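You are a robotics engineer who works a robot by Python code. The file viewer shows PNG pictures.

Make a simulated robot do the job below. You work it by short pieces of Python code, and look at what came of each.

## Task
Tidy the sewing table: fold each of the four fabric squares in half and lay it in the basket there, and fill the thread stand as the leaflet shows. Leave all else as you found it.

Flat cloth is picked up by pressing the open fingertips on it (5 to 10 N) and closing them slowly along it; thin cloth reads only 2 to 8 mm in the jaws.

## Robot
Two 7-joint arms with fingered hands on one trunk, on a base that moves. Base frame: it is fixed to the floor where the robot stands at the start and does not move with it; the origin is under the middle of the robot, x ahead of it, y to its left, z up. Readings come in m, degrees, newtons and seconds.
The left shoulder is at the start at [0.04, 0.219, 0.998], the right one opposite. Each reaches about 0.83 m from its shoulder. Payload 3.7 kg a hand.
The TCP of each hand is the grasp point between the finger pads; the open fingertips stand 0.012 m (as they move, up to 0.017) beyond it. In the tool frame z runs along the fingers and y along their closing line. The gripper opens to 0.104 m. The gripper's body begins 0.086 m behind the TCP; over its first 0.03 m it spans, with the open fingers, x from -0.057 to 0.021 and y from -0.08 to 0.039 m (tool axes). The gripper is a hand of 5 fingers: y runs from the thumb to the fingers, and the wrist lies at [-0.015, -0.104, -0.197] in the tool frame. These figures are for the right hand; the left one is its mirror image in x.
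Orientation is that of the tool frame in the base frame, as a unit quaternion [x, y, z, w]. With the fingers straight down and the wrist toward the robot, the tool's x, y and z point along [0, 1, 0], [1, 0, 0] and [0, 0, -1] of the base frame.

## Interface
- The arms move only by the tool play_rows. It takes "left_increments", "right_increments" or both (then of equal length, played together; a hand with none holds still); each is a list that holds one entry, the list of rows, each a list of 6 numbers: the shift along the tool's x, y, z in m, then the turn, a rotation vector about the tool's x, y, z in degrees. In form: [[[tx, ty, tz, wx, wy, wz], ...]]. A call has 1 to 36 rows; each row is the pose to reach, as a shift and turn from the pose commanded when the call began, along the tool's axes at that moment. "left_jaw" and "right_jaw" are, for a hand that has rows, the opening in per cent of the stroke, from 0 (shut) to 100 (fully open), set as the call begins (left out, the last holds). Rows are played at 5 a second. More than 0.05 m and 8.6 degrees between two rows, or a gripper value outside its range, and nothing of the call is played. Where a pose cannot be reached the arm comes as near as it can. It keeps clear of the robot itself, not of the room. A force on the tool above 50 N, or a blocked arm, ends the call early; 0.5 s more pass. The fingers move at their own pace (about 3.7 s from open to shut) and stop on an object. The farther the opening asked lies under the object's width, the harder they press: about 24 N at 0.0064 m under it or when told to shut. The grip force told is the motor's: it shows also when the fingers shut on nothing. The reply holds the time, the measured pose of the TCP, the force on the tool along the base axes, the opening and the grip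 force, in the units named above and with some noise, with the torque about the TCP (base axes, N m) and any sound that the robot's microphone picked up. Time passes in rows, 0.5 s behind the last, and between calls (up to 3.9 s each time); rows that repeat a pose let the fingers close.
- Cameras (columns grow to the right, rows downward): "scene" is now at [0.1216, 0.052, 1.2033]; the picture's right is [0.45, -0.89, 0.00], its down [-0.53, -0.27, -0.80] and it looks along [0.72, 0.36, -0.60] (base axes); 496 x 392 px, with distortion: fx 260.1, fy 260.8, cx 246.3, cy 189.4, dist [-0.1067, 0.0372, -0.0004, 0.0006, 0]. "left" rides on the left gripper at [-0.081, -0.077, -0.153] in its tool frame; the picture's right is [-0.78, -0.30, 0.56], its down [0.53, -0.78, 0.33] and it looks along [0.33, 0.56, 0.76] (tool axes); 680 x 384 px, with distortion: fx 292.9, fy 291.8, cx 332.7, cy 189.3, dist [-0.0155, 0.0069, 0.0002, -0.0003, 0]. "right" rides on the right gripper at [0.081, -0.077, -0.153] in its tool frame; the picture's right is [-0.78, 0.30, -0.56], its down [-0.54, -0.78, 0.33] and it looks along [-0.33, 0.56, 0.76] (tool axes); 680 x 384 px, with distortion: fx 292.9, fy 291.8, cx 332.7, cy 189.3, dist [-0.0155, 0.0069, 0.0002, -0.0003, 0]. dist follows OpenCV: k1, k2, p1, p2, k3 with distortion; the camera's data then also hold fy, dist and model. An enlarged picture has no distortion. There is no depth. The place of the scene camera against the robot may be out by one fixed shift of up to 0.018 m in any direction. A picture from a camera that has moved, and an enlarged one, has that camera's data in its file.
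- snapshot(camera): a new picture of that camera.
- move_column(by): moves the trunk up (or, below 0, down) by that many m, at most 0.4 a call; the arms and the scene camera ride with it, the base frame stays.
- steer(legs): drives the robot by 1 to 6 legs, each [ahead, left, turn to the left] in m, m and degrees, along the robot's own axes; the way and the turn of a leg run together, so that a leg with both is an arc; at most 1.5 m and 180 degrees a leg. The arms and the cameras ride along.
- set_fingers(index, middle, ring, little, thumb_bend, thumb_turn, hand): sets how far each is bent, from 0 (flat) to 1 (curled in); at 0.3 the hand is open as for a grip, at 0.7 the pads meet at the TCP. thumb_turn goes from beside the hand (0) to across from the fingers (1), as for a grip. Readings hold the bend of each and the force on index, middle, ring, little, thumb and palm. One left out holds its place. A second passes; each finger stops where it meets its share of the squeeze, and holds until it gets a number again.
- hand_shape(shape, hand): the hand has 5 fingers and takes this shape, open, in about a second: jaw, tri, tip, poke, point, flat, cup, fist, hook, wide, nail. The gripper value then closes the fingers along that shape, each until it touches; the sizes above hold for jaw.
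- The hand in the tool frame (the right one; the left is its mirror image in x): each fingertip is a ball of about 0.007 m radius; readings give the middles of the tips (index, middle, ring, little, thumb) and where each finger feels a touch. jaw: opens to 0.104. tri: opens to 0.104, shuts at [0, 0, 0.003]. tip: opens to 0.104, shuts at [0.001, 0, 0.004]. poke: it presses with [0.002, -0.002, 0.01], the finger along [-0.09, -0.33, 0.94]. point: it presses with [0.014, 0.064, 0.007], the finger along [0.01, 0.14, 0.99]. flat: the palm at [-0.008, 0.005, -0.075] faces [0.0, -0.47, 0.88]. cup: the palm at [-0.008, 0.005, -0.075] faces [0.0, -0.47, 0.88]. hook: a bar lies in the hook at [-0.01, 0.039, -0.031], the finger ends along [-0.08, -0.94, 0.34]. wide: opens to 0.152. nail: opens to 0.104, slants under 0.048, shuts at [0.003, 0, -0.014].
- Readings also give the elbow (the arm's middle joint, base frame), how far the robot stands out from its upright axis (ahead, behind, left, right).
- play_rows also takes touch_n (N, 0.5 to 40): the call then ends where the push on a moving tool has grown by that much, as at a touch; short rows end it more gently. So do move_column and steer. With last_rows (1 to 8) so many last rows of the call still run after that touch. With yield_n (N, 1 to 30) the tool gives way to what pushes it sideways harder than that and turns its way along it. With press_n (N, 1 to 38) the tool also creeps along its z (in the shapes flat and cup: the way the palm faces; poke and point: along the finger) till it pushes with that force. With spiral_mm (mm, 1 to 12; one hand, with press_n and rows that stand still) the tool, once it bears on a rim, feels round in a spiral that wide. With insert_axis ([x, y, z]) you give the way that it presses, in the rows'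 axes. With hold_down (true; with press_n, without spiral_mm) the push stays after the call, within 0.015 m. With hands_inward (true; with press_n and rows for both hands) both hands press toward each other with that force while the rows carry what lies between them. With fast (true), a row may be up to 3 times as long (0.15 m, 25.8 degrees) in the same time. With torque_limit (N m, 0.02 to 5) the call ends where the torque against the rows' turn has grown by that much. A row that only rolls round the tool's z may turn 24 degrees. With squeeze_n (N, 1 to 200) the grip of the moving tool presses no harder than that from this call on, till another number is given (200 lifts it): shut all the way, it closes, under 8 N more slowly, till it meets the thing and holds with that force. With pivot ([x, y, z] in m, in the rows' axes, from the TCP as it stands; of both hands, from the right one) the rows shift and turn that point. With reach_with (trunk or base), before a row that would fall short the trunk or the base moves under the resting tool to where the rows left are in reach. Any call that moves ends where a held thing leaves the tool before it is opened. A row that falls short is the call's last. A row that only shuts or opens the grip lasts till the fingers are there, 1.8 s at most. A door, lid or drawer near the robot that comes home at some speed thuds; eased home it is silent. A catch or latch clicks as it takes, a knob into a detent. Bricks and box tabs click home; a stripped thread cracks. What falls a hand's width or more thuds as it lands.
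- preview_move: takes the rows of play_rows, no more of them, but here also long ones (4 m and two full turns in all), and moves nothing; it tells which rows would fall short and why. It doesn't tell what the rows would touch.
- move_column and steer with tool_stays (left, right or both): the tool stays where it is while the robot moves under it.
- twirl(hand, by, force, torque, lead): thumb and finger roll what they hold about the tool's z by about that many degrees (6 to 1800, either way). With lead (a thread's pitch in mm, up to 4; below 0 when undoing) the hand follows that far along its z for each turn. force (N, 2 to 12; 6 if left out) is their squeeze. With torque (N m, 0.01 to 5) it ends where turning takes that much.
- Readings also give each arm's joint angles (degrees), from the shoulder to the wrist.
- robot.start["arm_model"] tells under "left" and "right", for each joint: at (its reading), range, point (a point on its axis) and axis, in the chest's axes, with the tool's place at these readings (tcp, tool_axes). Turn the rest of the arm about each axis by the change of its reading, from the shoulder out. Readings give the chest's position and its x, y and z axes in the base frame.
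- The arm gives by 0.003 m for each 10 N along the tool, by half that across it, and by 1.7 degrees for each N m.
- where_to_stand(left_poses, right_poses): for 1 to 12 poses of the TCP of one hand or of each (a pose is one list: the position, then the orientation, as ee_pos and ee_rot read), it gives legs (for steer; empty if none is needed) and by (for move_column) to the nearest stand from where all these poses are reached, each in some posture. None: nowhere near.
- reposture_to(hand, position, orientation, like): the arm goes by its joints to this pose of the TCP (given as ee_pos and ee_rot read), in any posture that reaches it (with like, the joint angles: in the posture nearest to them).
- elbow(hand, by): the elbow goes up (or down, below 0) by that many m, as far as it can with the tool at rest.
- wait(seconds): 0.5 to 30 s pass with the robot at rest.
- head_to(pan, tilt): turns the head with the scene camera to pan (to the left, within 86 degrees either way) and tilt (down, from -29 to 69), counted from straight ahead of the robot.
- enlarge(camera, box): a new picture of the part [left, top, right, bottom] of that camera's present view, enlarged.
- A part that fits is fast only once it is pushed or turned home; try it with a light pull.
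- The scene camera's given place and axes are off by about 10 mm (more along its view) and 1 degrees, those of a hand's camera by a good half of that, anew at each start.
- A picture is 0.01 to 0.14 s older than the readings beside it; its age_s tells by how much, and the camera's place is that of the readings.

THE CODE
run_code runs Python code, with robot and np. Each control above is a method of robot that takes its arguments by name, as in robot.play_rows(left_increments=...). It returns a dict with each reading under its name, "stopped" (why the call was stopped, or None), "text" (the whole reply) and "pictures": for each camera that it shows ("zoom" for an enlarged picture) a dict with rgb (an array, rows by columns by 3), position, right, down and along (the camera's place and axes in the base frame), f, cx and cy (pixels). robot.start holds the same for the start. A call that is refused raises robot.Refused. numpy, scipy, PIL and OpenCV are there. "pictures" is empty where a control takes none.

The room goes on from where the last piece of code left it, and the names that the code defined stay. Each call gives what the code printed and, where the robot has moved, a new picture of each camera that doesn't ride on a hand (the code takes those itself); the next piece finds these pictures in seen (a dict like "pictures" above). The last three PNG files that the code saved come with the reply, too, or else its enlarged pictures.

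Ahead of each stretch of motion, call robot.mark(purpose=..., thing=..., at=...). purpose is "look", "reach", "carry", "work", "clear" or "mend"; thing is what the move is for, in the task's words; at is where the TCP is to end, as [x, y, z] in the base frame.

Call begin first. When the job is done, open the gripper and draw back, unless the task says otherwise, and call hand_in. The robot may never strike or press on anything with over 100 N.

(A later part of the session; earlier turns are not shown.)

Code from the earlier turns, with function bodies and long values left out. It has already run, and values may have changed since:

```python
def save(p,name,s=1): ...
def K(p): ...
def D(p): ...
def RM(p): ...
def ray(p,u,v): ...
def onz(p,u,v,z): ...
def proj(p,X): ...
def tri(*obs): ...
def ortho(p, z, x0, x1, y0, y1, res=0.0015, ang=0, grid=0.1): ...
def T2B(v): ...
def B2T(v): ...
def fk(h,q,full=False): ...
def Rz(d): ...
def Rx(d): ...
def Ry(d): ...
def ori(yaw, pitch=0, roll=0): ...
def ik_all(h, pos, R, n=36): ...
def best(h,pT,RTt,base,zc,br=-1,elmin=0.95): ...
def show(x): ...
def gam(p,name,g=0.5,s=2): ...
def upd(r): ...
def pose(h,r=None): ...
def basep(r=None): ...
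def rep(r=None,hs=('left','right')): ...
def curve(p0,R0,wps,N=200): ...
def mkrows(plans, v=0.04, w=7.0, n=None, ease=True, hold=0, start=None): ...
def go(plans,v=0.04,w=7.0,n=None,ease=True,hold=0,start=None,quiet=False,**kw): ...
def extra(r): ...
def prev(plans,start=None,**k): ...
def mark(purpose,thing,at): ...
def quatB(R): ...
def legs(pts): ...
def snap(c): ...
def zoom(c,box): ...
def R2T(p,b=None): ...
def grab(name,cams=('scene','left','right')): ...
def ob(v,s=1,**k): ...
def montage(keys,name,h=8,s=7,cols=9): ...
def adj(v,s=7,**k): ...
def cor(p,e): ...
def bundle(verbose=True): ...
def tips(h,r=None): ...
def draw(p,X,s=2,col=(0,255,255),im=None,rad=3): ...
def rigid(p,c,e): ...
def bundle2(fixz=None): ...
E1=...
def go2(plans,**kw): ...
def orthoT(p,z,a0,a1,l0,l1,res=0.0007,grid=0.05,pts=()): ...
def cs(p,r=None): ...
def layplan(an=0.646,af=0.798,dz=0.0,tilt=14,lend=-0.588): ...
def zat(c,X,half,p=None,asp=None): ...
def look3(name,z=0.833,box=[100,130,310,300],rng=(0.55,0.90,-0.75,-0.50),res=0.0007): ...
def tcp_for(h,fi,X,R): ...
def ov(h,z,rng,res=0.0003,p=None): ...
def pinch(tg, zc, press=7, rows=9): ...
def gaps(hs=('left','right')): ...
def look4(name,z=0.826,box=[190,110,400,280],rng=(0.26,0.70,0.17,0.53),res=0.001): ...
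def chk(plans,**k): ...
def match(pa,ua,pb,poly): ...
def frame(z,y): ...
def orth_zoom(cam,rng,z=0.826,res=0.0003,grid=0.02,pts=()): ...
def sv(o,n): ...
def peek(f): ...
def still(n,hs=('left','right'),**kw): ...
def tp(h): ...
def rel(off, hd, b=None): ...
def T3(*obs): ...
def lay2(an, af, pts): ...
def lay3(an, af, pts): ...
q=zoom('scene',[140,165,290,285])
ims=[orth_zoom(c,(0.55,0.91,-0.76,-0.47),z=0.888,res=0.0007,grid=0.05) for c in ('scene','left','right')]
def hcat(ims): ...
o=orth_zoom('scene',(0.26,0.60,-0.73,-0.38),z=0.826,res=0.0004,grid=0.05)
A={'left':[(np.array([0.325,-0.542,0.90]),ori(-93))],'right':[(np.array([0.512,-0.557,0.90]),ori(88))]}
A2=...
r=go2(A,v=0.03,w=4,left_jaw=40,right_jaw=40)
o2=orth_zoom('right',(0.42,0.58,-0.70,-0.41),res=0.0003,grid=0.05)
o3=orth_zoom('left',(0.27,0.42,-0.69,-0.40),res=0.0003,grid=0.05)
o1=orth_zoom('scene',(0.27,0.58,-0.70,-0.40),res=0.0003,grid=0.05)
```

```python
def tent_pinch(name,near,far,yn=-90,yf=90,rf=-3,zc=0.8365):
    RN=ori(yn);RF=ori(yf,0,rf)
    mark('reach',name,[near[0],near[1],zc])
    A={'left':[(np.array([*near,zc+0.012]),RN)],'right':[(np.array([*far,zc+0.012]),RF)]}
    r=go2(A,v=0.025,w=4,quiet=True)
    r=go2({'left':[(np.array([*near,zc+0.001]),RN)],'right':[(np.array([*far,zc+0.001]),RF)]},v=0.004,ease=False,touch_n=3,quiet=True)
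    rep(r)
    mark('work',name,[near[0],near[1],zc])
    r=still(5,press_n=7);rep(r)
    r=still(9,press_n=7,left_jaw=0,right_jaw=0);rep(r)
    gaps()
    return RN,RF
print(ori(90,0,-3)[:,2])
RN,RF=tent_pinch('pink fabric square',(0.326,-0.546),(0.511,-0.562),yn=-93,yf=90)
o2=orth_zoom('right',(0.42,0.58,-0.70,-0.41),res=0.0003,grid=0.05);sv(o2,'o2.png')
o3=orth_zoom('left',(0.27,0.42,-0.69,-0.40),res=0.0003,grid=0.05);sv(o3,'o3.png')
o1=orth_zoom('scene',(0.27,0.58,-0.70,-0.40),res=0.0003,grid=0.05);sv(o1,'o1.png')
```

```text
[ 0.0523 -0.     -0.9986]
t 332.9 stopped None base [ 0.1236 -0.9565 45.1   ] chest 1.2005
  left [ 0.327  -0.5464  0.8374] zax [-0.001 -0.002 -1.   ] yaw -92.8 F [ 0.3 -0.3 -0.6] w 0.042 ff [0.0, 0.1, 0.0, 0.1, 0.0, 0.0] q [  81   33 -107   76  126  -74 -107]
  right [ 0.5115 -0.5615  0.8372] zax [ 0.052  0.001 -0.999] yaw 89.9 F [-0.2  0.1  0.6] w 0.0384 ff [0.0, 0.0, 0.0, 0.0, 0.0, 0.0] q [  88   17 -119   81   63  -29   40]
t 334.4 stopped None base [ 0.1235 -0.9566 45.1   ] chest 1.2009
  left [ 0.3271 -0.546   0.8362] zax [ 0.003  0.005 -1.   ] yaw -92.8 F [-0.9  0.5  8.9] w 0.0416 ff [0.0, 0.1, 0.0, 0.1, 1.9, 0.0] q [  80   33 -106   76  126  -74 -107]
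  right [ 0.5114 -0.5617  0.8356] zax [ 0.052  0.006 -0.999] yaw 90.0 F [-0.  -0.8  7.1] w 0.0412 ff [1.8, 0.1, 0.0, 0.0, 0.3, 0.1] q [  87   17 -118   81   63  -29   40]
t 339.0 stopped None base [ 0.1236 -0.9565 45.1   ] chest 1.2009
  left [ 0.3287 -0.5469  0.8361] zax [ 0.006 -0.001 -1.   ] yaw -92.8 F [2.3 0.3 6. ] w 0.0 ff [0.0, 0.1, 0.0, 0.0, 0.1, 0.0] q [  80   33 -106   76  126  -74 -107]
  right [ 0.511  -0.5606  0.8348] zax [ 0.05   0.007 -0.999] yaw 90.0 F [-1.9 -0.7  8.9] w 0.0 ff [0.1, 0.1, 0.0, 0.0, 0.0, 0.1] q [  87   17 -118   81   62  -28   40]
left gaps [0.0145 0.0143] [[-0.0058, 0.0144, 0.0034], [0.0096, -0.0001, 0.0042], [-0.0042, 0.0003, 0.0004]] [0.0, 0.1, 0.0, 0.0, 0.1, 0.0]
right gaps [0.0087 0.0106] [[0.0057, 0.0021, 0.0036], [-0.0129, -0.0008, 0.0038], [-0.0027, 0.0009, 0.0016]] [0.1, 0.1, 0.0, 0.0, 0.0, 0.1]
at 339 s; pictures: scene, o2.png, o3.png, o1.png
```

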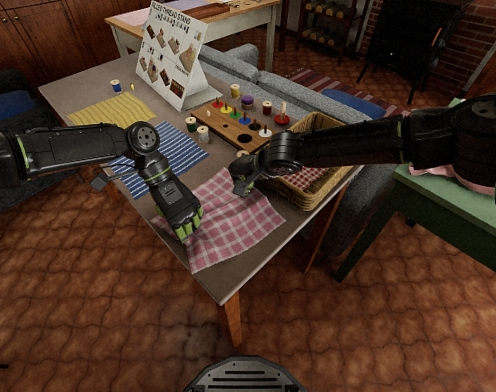

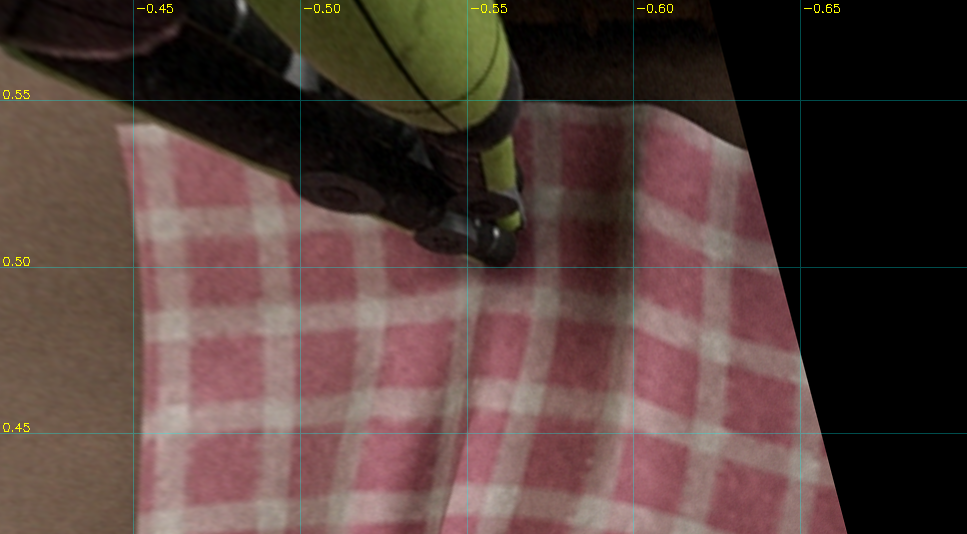

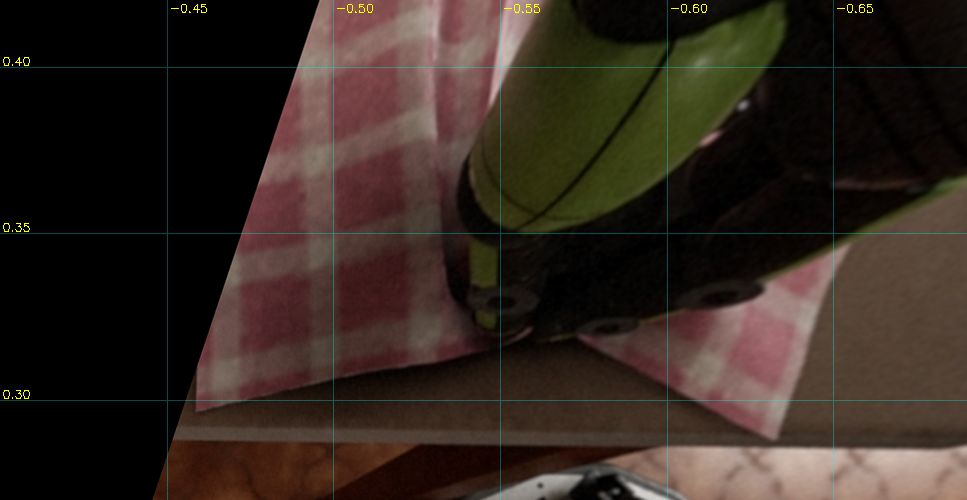

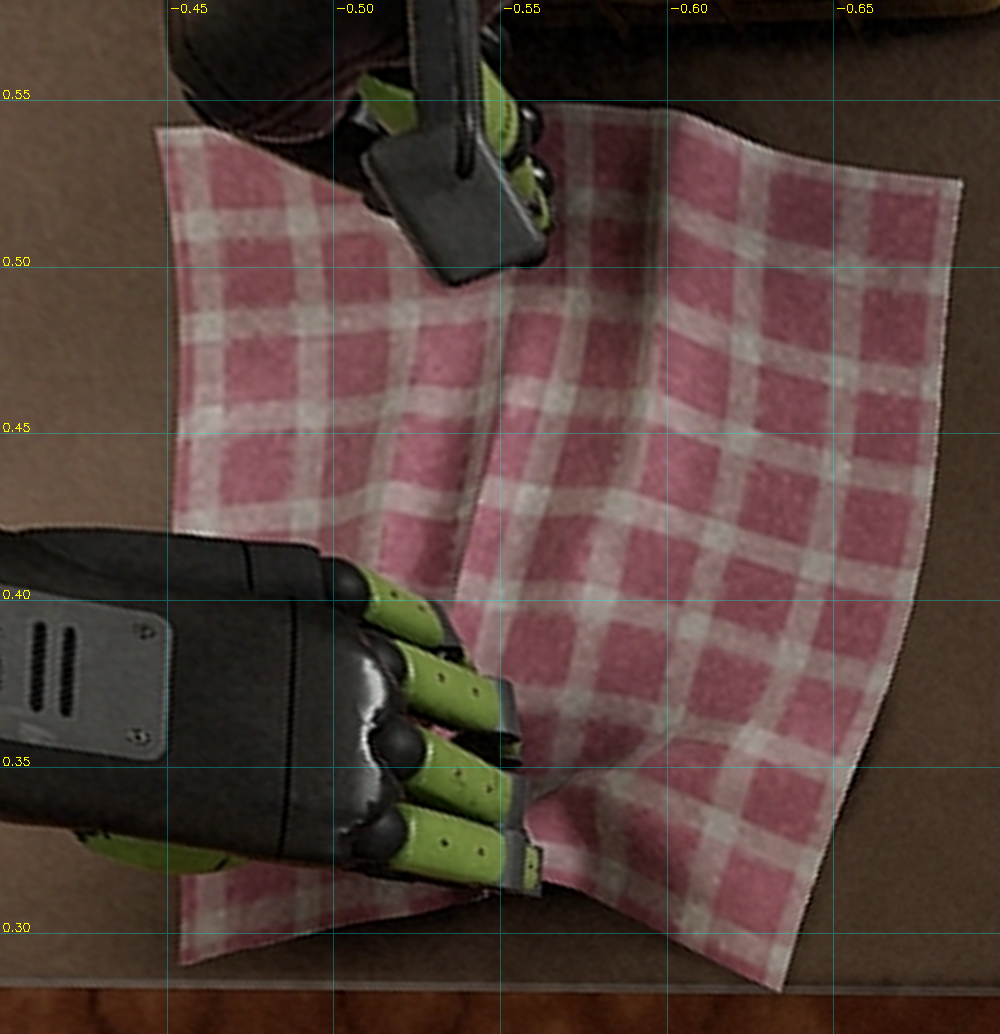

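```python
mark('mend','pink fabric square',[0.508,-0.57,0.836])
RF=ori(90,2,0)
r=go2({'right':[(np.array([0.509,-0.563,0.862]),ori(90,1,-1))]},v=0.015,w=3,quiet=True)
r=go2({'right':[(np.array([0.507,-0.570,0.862]),RF)]},v=0.015,w=3,hold=6,right_jaw=42)
o2=orth_zoom('right',(0.42,0.58,-0.70,-0.41),res=0.0003,grid=0.05,pts=tp('right'));sv(o2,'o2.png')
o1=orth_zoom('scene',(0.27,0.58,-0.70,-0.40),res=0.0003,grid=0.05,pts=tp('right'));sv(o1,'o1.png')
print(np.round([B2T(x) for x in tips('right')],4).tolist());gaps()
```

```text
t 342.0 stopped None base [ 0.1236 -0.9565 45.1   ] chest 1.2008
  right [ 0.507  -0.5697  0.8618] zax [ 0.001  0.033 -0.999] yaw 90.0 F [-0.6  0.2  0.5] w 0.0432 ff [0.0, 0.1, 0.0, 0.0, 0.0, 0.0] q [  89   21 -117   86   65  -28   40]
   > right joints allow a turn about the tool's z of: [140.0, 0.0]
[[0.5011, -0.541, 0.8586], [0.5183, -0.5402, 0.8583], [0.5349, -0.5404, 0.8626], [0.549, -0.5399, 0.8752], [0.5071, -0.5996, 0.8574]]
left gaps [0.0145 0.0138] [[-0.0058, 0.0144, 0.0034], [0.0091, -0.0006, 0.0041], [-0.0042, 0.0003, 0.0004]] [0.0, 0.0, 0.1, 0.0, 0.1, 0.0]
right gaps [0.0589 0.0605] [[0.0059, 0.0286, 0.0041], [-0.0113, 0.0294, 0.0045], [-0.0001, -0.03, 0.0034]] [0.0, 0.1, 0.0, 0.0, 0.0, 0.0]
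at 342 s; pictures: scene, o2.png, o1.png
```

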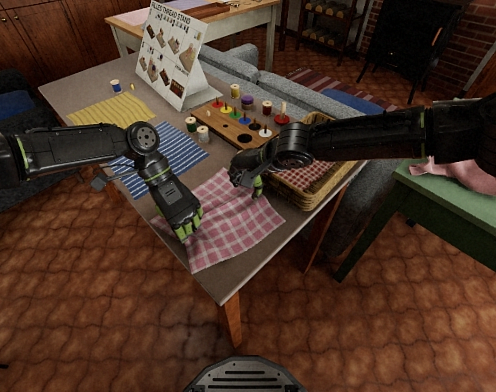

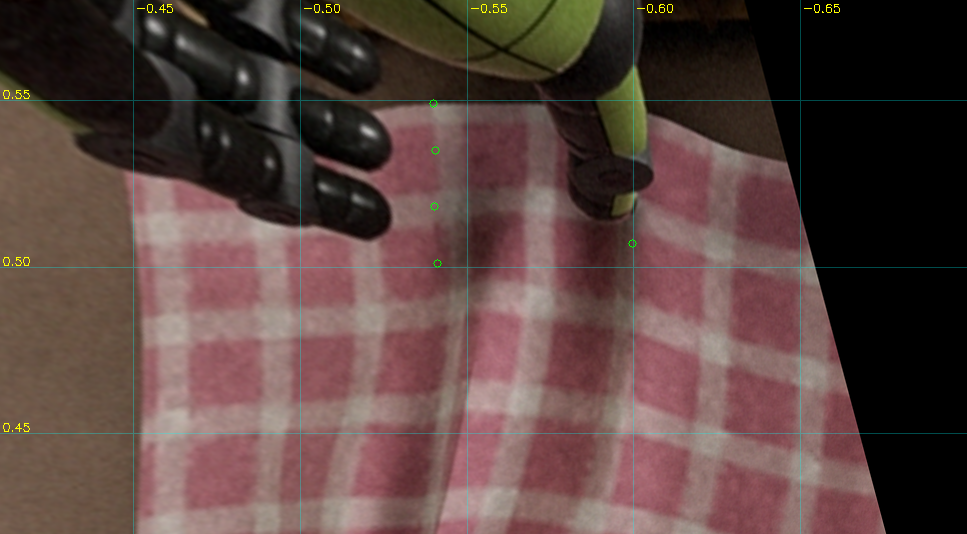

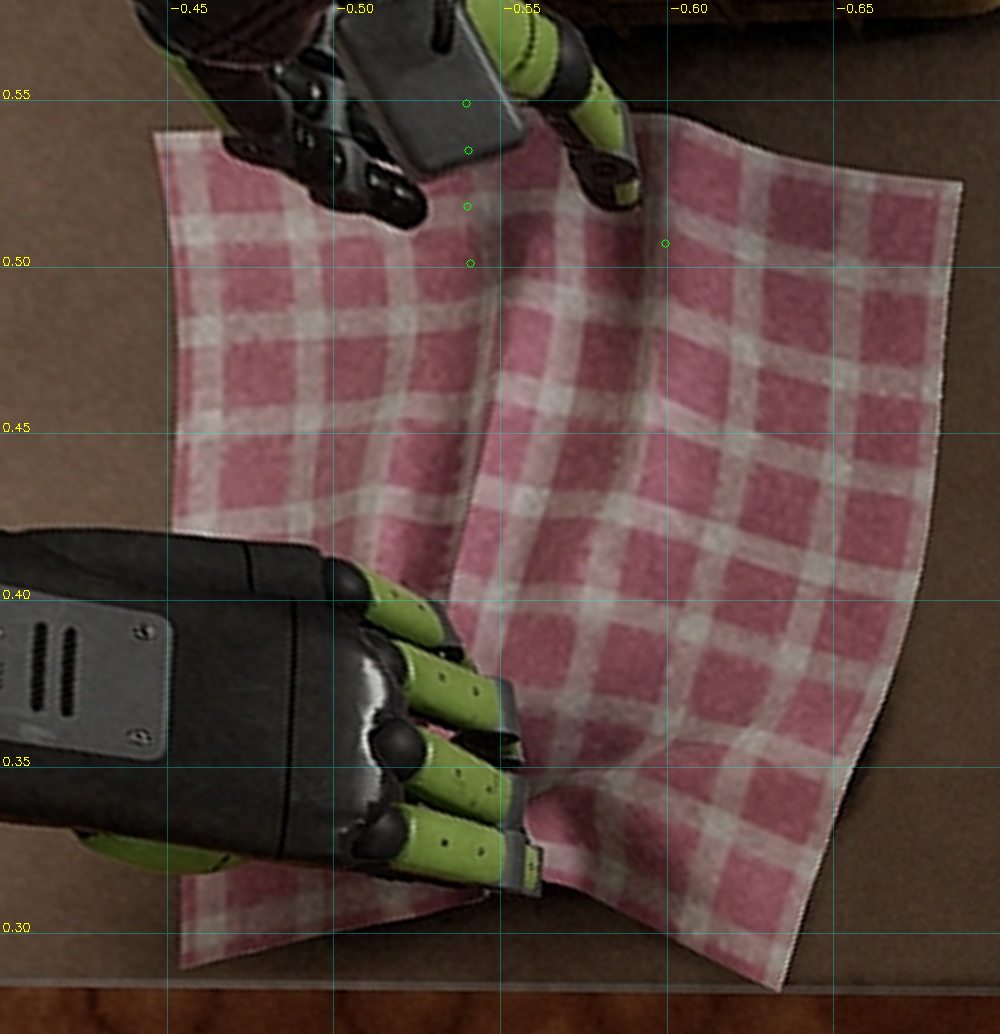

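```python
def pinch1(h,xy,R,zc=0.8365,press=8):
    r=go2({h:[(np.array([*xy,zc+0.012]),R)]},v=0.02,w=4,quiet=True)
    r=go2({h:[(np.array([*xy,zc+0.001]),R)]},v=0.004,ease=False,touch_n=3,quiet=True)
    r=still(5,(h,),press_n=press);rep(r,(h,))
    r=still(9,(h,),press_n=press,**{h+'_jaw':0});rep(r,(h,))
    gaps()
pinch1('right',(0.505,-0.570),RF)
o2=orth_zoom('right',(0.42,0.58,-0.70,-0.41),res=0.0003,grid=0.05,pts=tp('right'));sv(o2,'o2.png')
o1=orth_zoom('scene',(0.27,0.58,-0.70,-0.40),res=0.0003,grid=0.05,pts=tp('right'));sv(o1,'o1.png')
```

```text
t 344.8 stopped None base [ 0.1236 -0.9565 45.1   ] chest 1.2007
  right [ 0.505  -0.5694  0.8357] zax [-0.001  0.03  -1.   ] yaw 89.9 F [-1.1 -0.4  8. ] w 0.044 ff [0.0, 0.0, 0.1, 0.1, 0.9, 0.0] q [  86   20 -117   83   62  -27   40]
t 348.4 stopped None base [ 0.1236 -0.9565 45.1   ] chest 1.2007
  right [ 0.5048 -0.5695  0.834 ] zax [-0.002  0.032 -0.999] yaw 90.0 F [-1.3 -2.5  8.3] w 0.0 ff [0.0, 0.0, 0.0, 0.0, 0.9, 0.1] q [  86   20 -116   83   61  -27   40]
left gaps [0.0145 0.0138] [[-0.0058, 0.0144, 0.0034], [0.0091, -0.0006, 0.0041], [-0.0042, 0.0003, 0.0004]] [0.0, 0.0, 0.0, 0.1, 0.0, 0.1]
right gaps [0.0096 0.0151] [[0.0059, -0.004, 0.0022], [-0.0116, -0.0039, 0.0019], [0.001, -0.012, 0.0004]] [0.0, 0.0, 0.0, 0.0, 0.9, 0.1]
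at 348 s; pictures: scene, o2.png, o1.png
```

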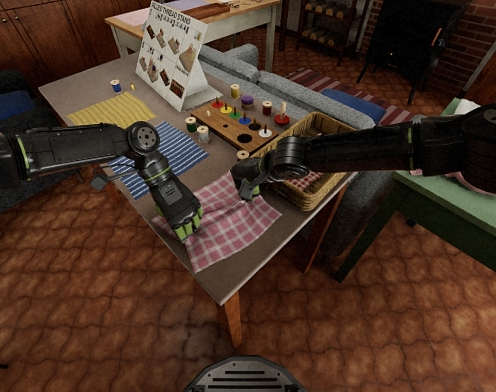

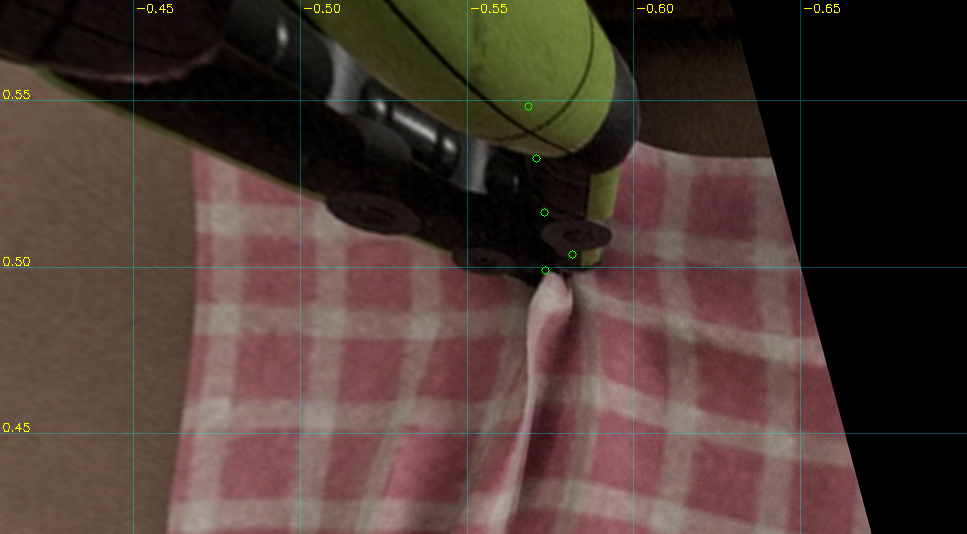

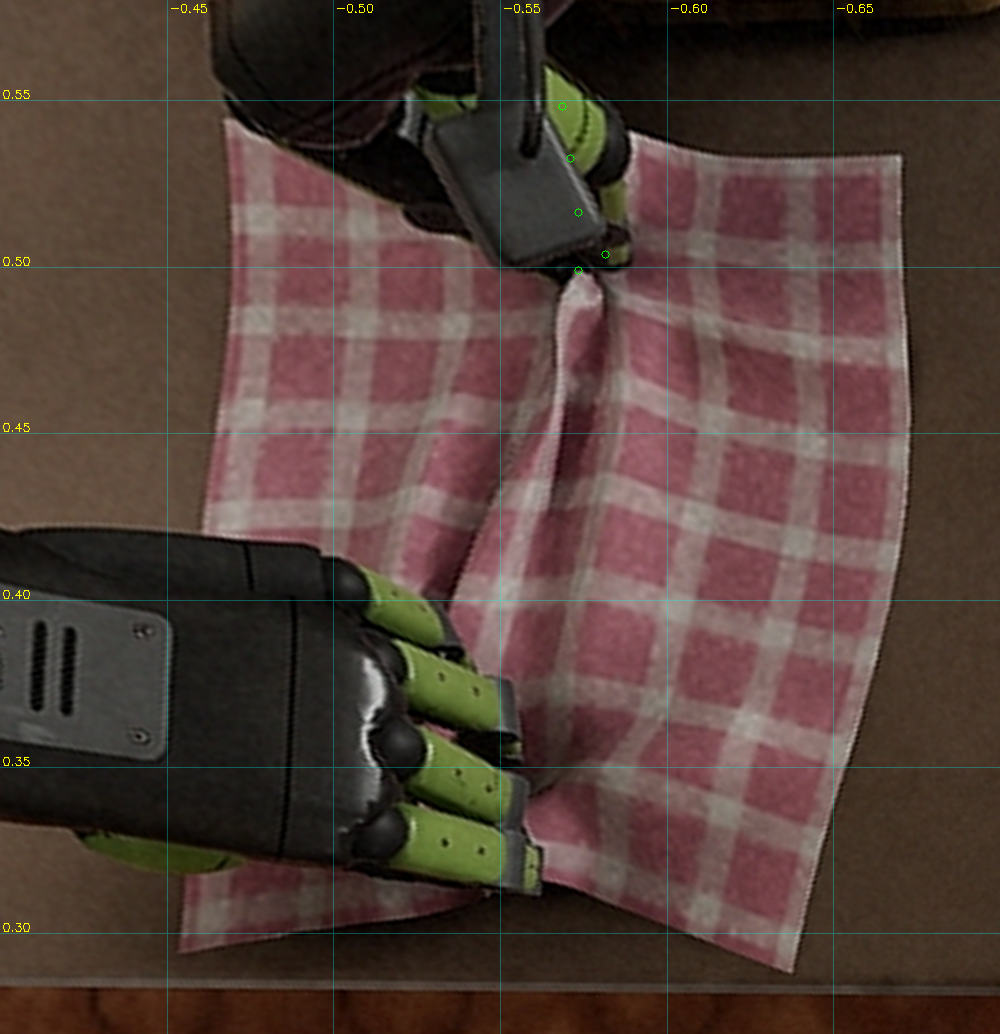

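```python
mark('work','pink fabric square',[0.328,-0.56,1.02])
pl_={'left':[(np.array([0.328,-0.547,0.87]),ori(-93)),(np.array([0.328,-0.552,0.93]),ori(-92)),(np.array([0.328,-0.57,1.0]),ori(-90))],
     'right':[(np.array([0.504,-0.569,0.87]),ori(90,2)),(np.array([0.503,-0.567,0.93]),ori(90,1)),(np.array([0.503,-0.57,1.0]),ori(90))]}
chk(pl_)
r=go2(pl_,v=0.012,w=3,hold=3)
gaps()
q=zoom('scene',[130,130,300,290]);gam(q,'s.png',0.7,2)
gam(snap('left'),'l.png',0.6,2);gam(snap('right'),'r.png',0.6,2)
```

```text
t 352.5 stopped None base [ 0.1236 -0.9565 45.1   ] chest 1.1993
  left [ 0.3272 -0.5697  0.9958] zax [-0.004 -0.    -1.   ] yaw -90.3 F [ 2.2 -0.1 -0.3] w 0.0 ff [0.0, 0.1, 0.0, 0.0, 0.1, 0.0] q [  97   38 -102   90  133  -81  -90]
  right [ 0.5024 -0.5701  0.9963] zax [ 0.005 -0.003 -1.   ] yaw 90.0 F [-2.1  0.4  0.2] w 0.0 ff [0.0, 0.0, 0.0, 0.1, 0.0, 0.0] q [ 104   24 -111   92   85  -41   30]
   > left joints allow a turn about the tool's z of: [110.0, -250.0]
   > right joints allow a turn about the tool's z of: [150.0, -90.0]
left gaps [0.0104 0.0199] [[-0.005, 0.0165, 0.0039], [0.0089, -0.0065, 0.0011], [-0.0055, 0.0071, -0.0005]] [0.0, 0.1, 0.0, 0.0, 0.1, 0.0]
right gaps [0.0114 0.0153] [[0.0065, -0.0005, 0.0031], [-0.0121, -0.0025, 0.0021], [0.001, -0.0103, 0.0013]] [0.0, 0.0, 0.0, 0.1, 0.0, 0.0]
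at 353 s; pictures: scene, s.png, l.png, r.png
```

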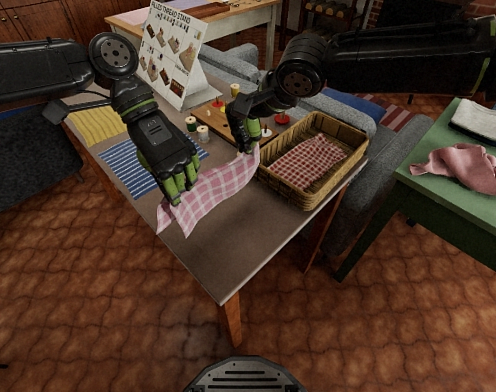

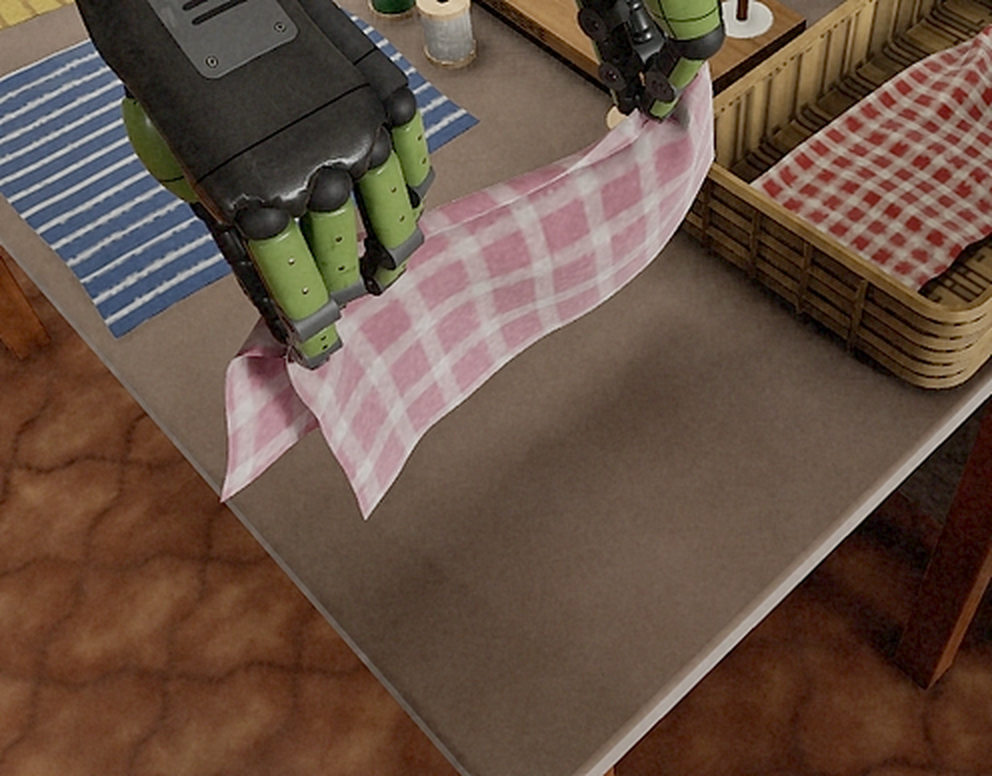

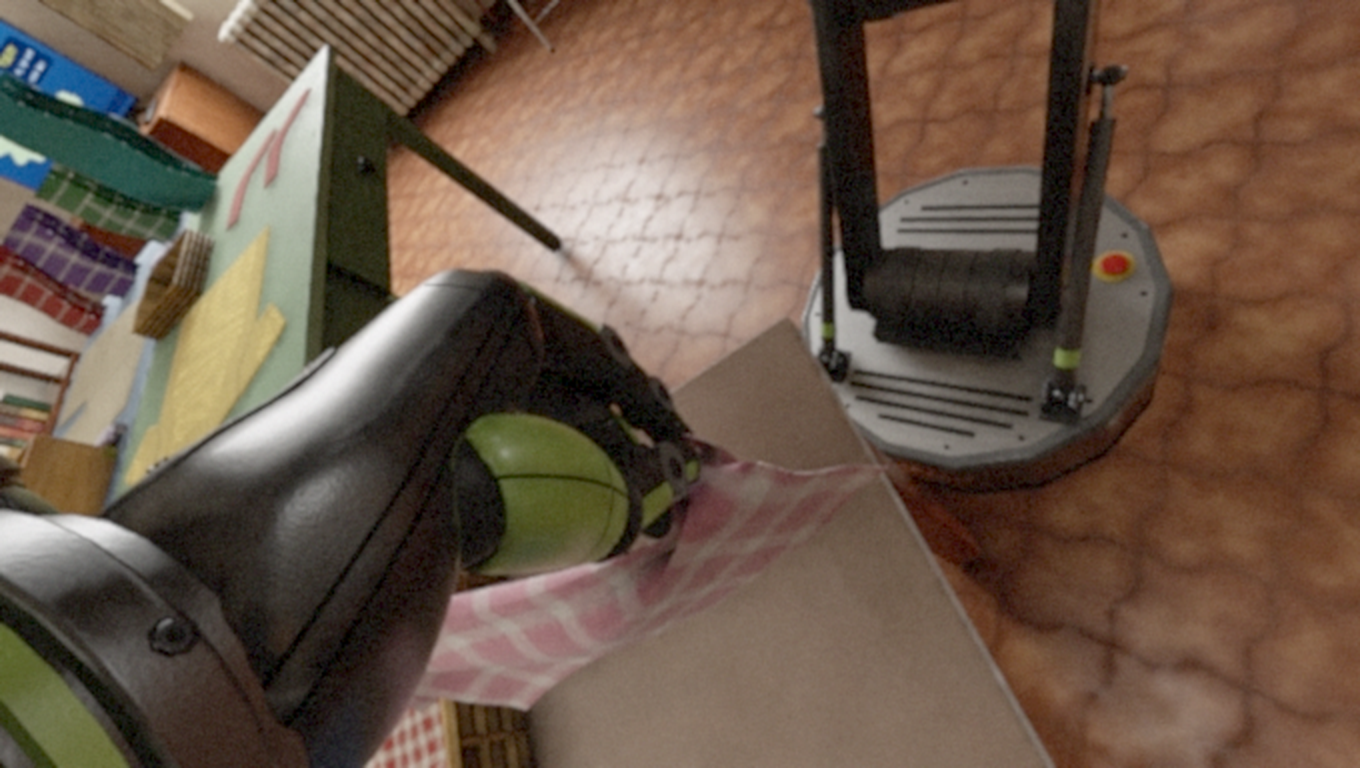

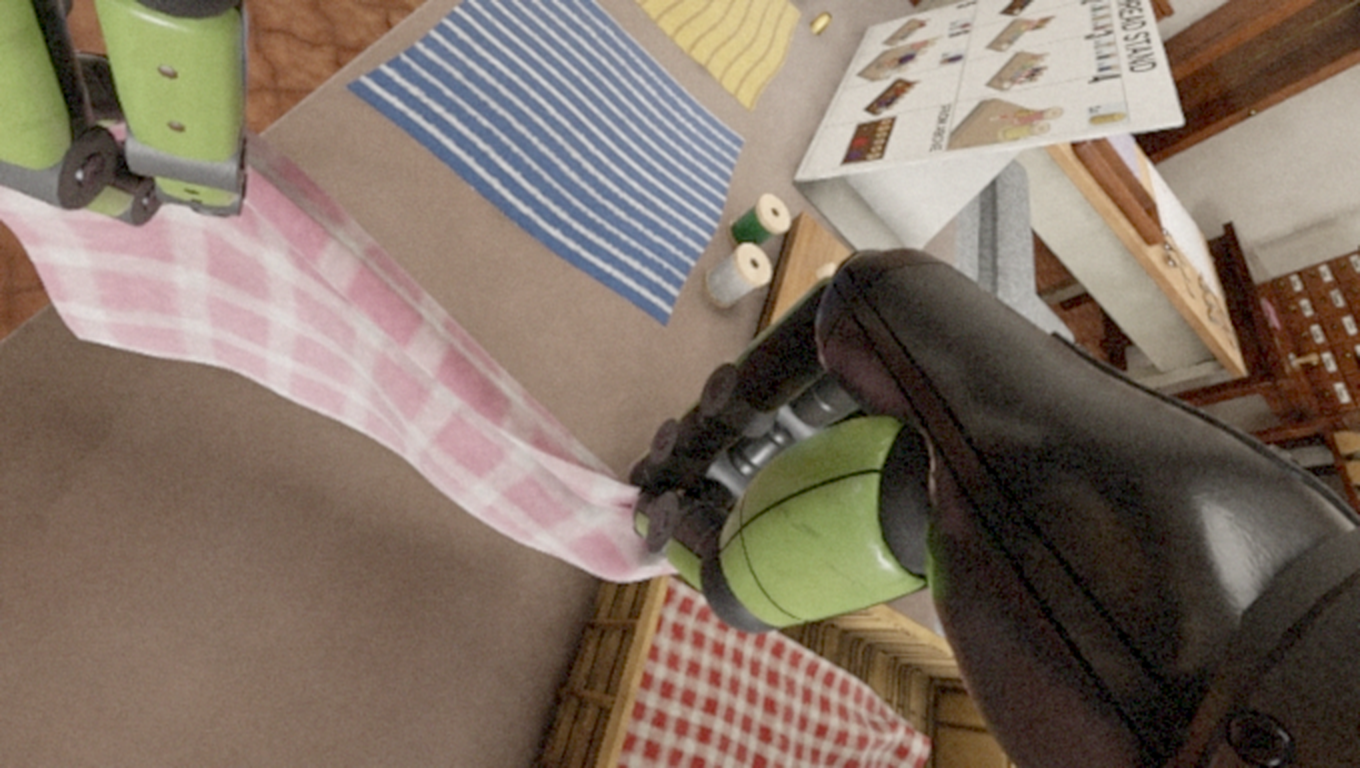

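```python
q1=zoom('scene',[145,180,215,250]);gam(q1,'s1.png',0.6,2)
q2=zoom('left',[300,190,460,310]);gam(q2,'l.png',0.5,2)
q3=zoom('scene',[200,125,275,205]);gam(q3,'s2.png',0.6,2)
pl=snap('left');pr=snap('right')
```

```text
at 353 s; pictures: s1.png, l.png, s2.png
```

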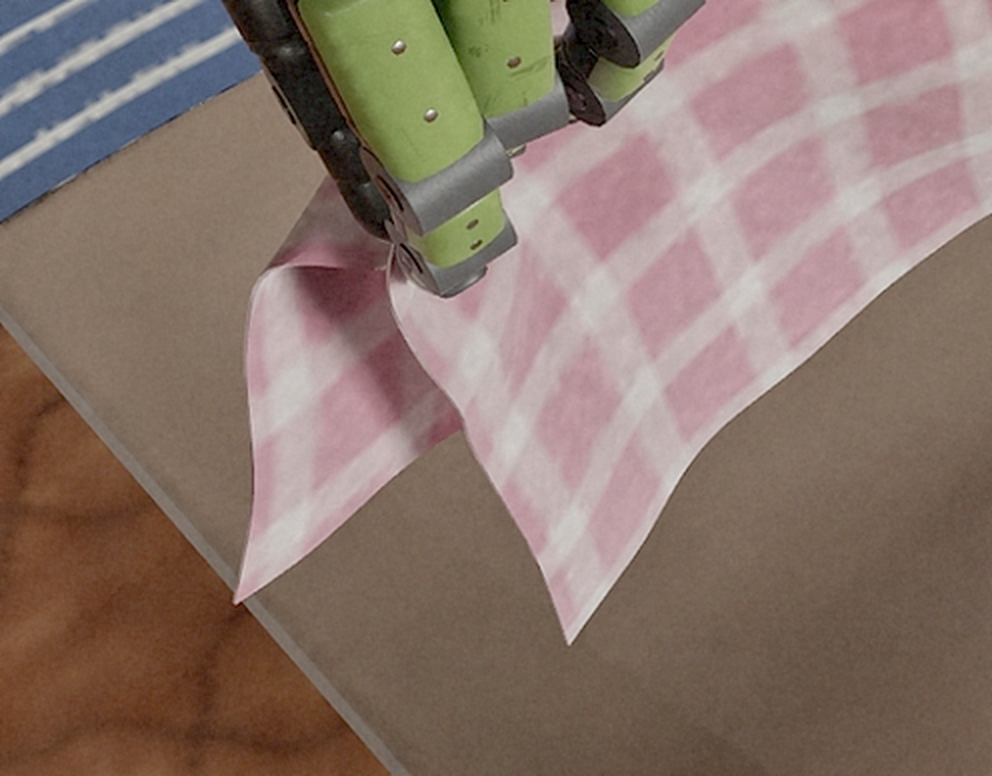

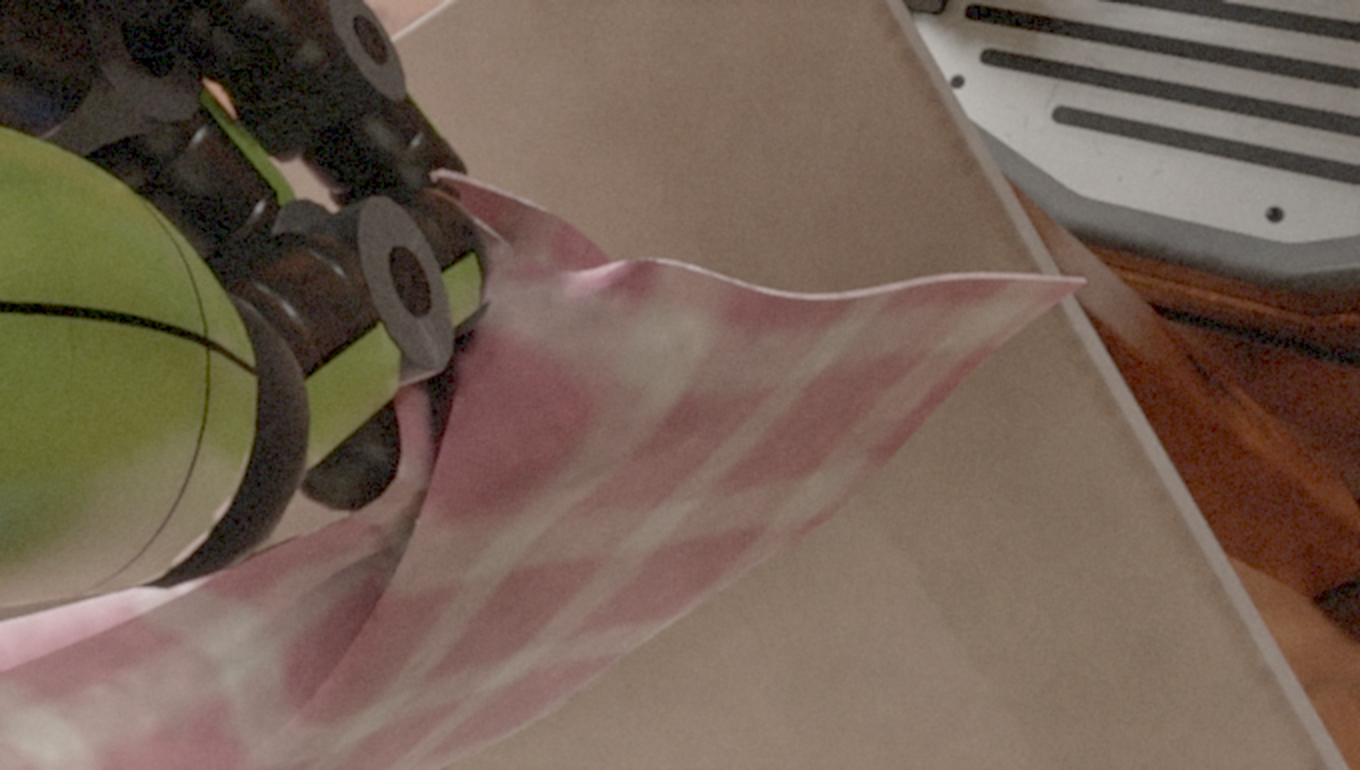

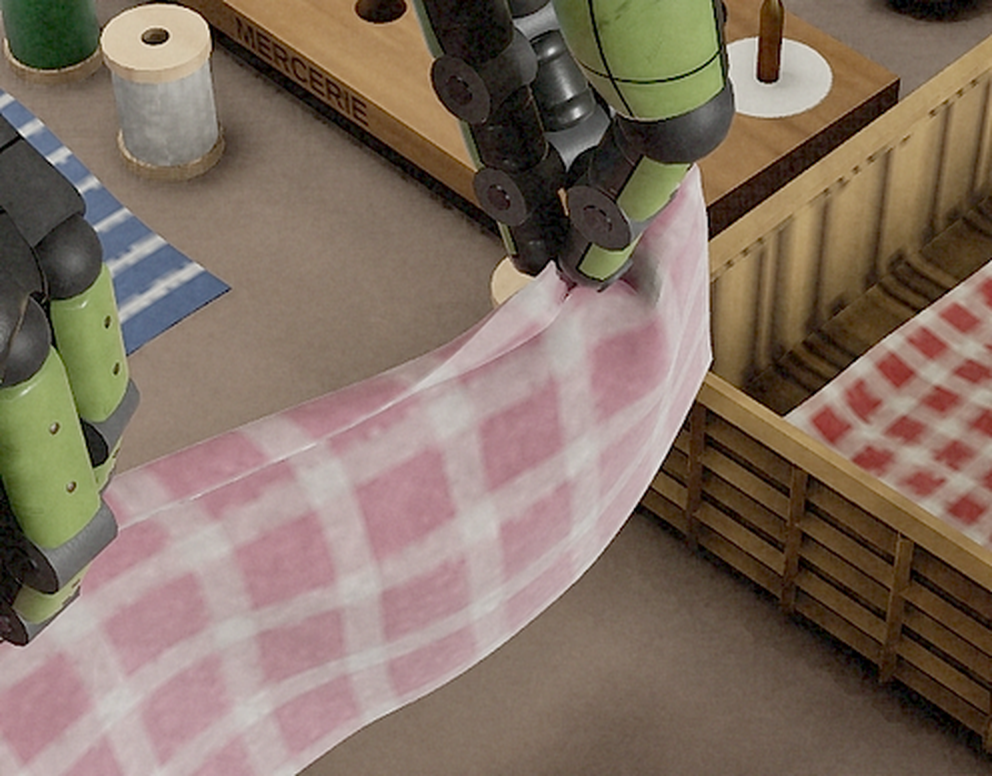

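```python
c1=cs(q1);c2=cor(q2,E1['l']);c3=cs(q3);cl=cor(pl,E1['l']);cr=cor(pr,E1['r'])
print('near L',T3((c1,235/2,604/2),(c2,1086/2,283/2)))
print('near R',T3((c1,569/2,645/2),(cr,80/2,338/2)))
print('far ?',T3((c3,712/2,360/2),(cl,528/2,708/2)))
for z in (0.87,0.88,0.89,0.90): print(z,B2T(onz(c1,569/2,645/2,z)),B2T(onz(c3,712/2,360/2,z)),B2T(onz(cl,528/2,708/2,z)))
q4=zoom('left',[190,270,350,375]);gam(q4,'l.png',0.6,2)
q5=zoom('right',[0,40,200,220]);gam(q5,'r.png',0.8,2)
q6=zoom('right',[200,190,370,310]);gam(q6,'r2.png',0.8,2)
```

```text
near L (array([ 0.2723, -0.5644,  0.9197]), [0.0022, 0.0022])
near R (array([ 0.3179, -0.5797,  0.8633]), [0.0003, 0.0003])
far ? (array([ 0.5546, -0.5571,  0.8768]), [0.0265, 0.0265])
0.87 [ 0.3163 -0.5833  0.87  ] [ 0.593  -0.5364  0.87  ] [ 0.5246 -0.5587  0.87  ]
0.88 [ 0.3143 -0.589   0.88  ] [ 0.5852 -0.5431  0.88  ] [ 0.5147 -0.5563  0.88  ]
0.89 [ 0.3122 -0.5948  0.89  ] [ 0.5773 -0.5498  0.89  ] [ 0.5049 -0.5539  0.89  ]
0.9 [ 0.3101 -0.6005  0.9   ] [ 0.5695 -0.5566  0.9   ] [ 0.4951 -0.5515  0.9   ]
at 353 s; pictures: l.png, r.png, r2.png
```

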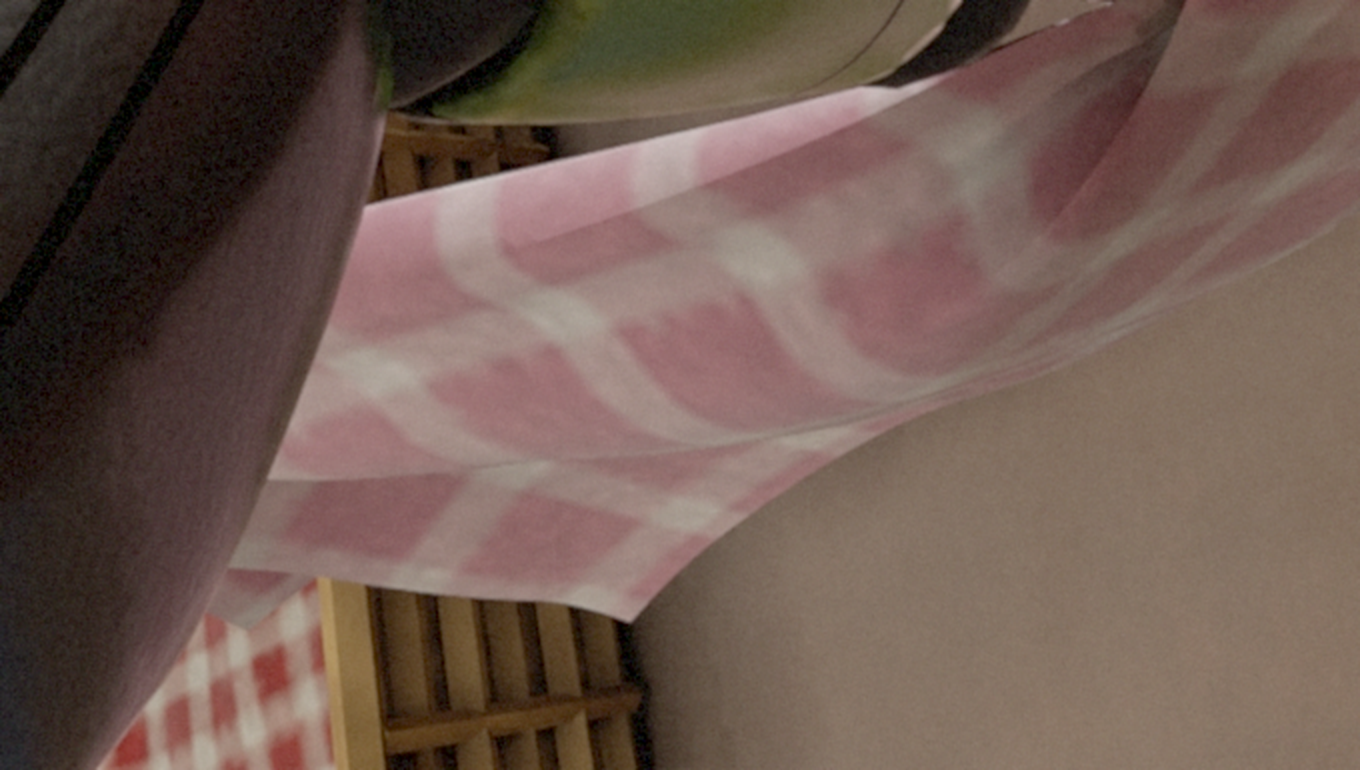

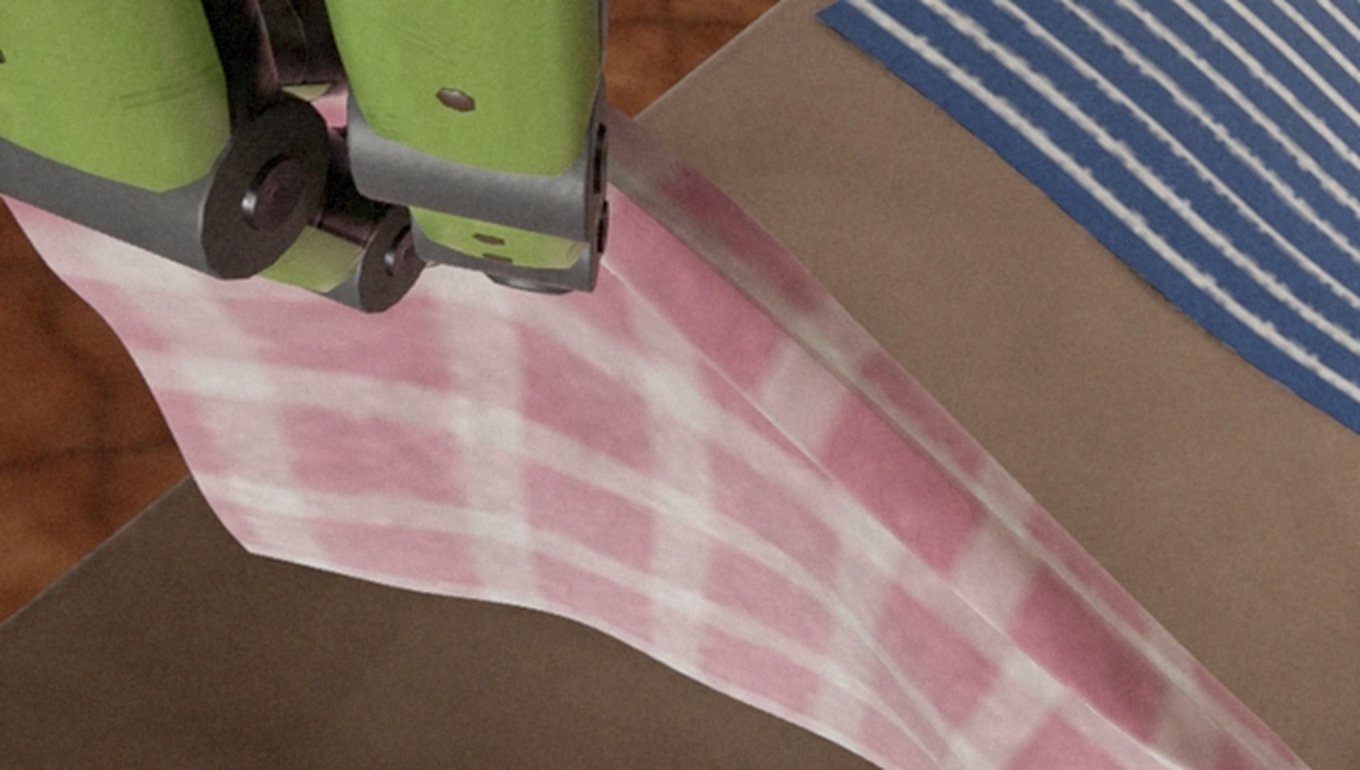

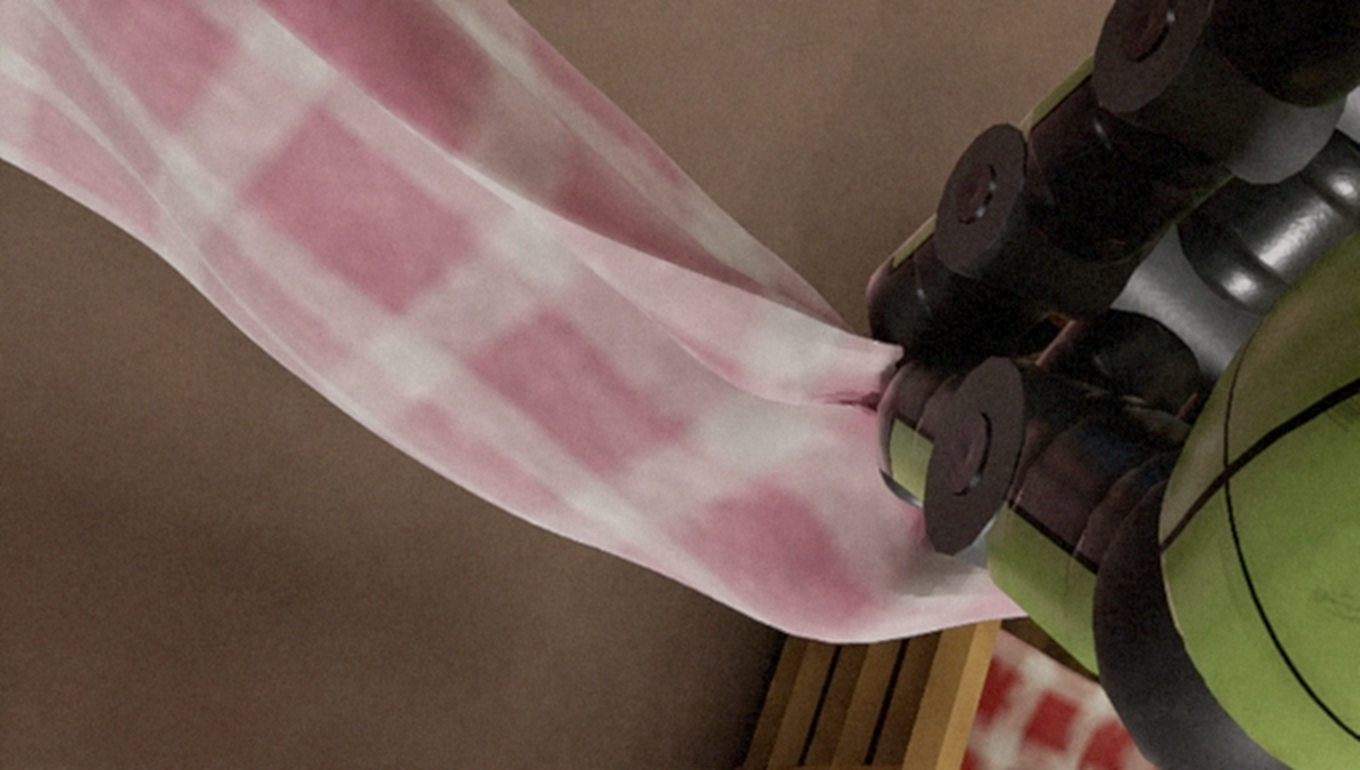

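```python
mark('mend','pink fabric square',[0.33,-0.555,0.85])
RL=ori(-90);RR=ori(90)
A={'left':[(np.array([0.333,-0.565,0.962]),RL),(np.array([0.333,-0.552,0.948]),RL),(np.array([0.333,-0.540,0.938]),RL)],
   'right':[(np.array([0.503,-0.562,0.945]),RR),(np.array([0.502,-0.572,0.932]),RR),(np.array([0.501,-0.582,0.922]),RR)]}
chk(A)
r=go2(A,v=0.012,w=3)
def look5(box=[140,130,300,290]):
    q=zoom('scene',box);gam(q,'s.png',0.7,2)
    pl=snap('left');pr=snap('right')
    gam(pl,'l.png',0.6,2);gam(pr,'r.png',0.7,2)
    return q,pl,pr
q,pl,pr=look5()
```

```text
t 355.1 stopped None base [ 0.1236 -0.9565 45.1   ] chest 1.1982
  left [ 0.3336 -0.5409  0.9373] zax [ 0.  0. -1.] yaw -90.4 F [ 4.2 -1.6 -0.9] w 0.0 ff [0.0, 0.0, 0.1, 0.0, 0.1, 0.0] q [  90   37 -102   82  129  -81  -98]
  right [ 0.4989 -0.5814  0.9189] zax [ 0.001  0.002 -1.   ] yaw 90.0 F [-4.4  1.6  0.8] w 0.0 ff [0.1, 0.1, 0.0, 0.1, 0.1, 0.0] q [  97   24 -115   93   72  -35   37]
   > left joints allow a turn about the tool's z of: [100.0, -70.0]
   > right joints allow a turn about the tool's z of: [150.0, 0.0]
at 356 s; pictures: scene, s.png, l.png, r.png
```

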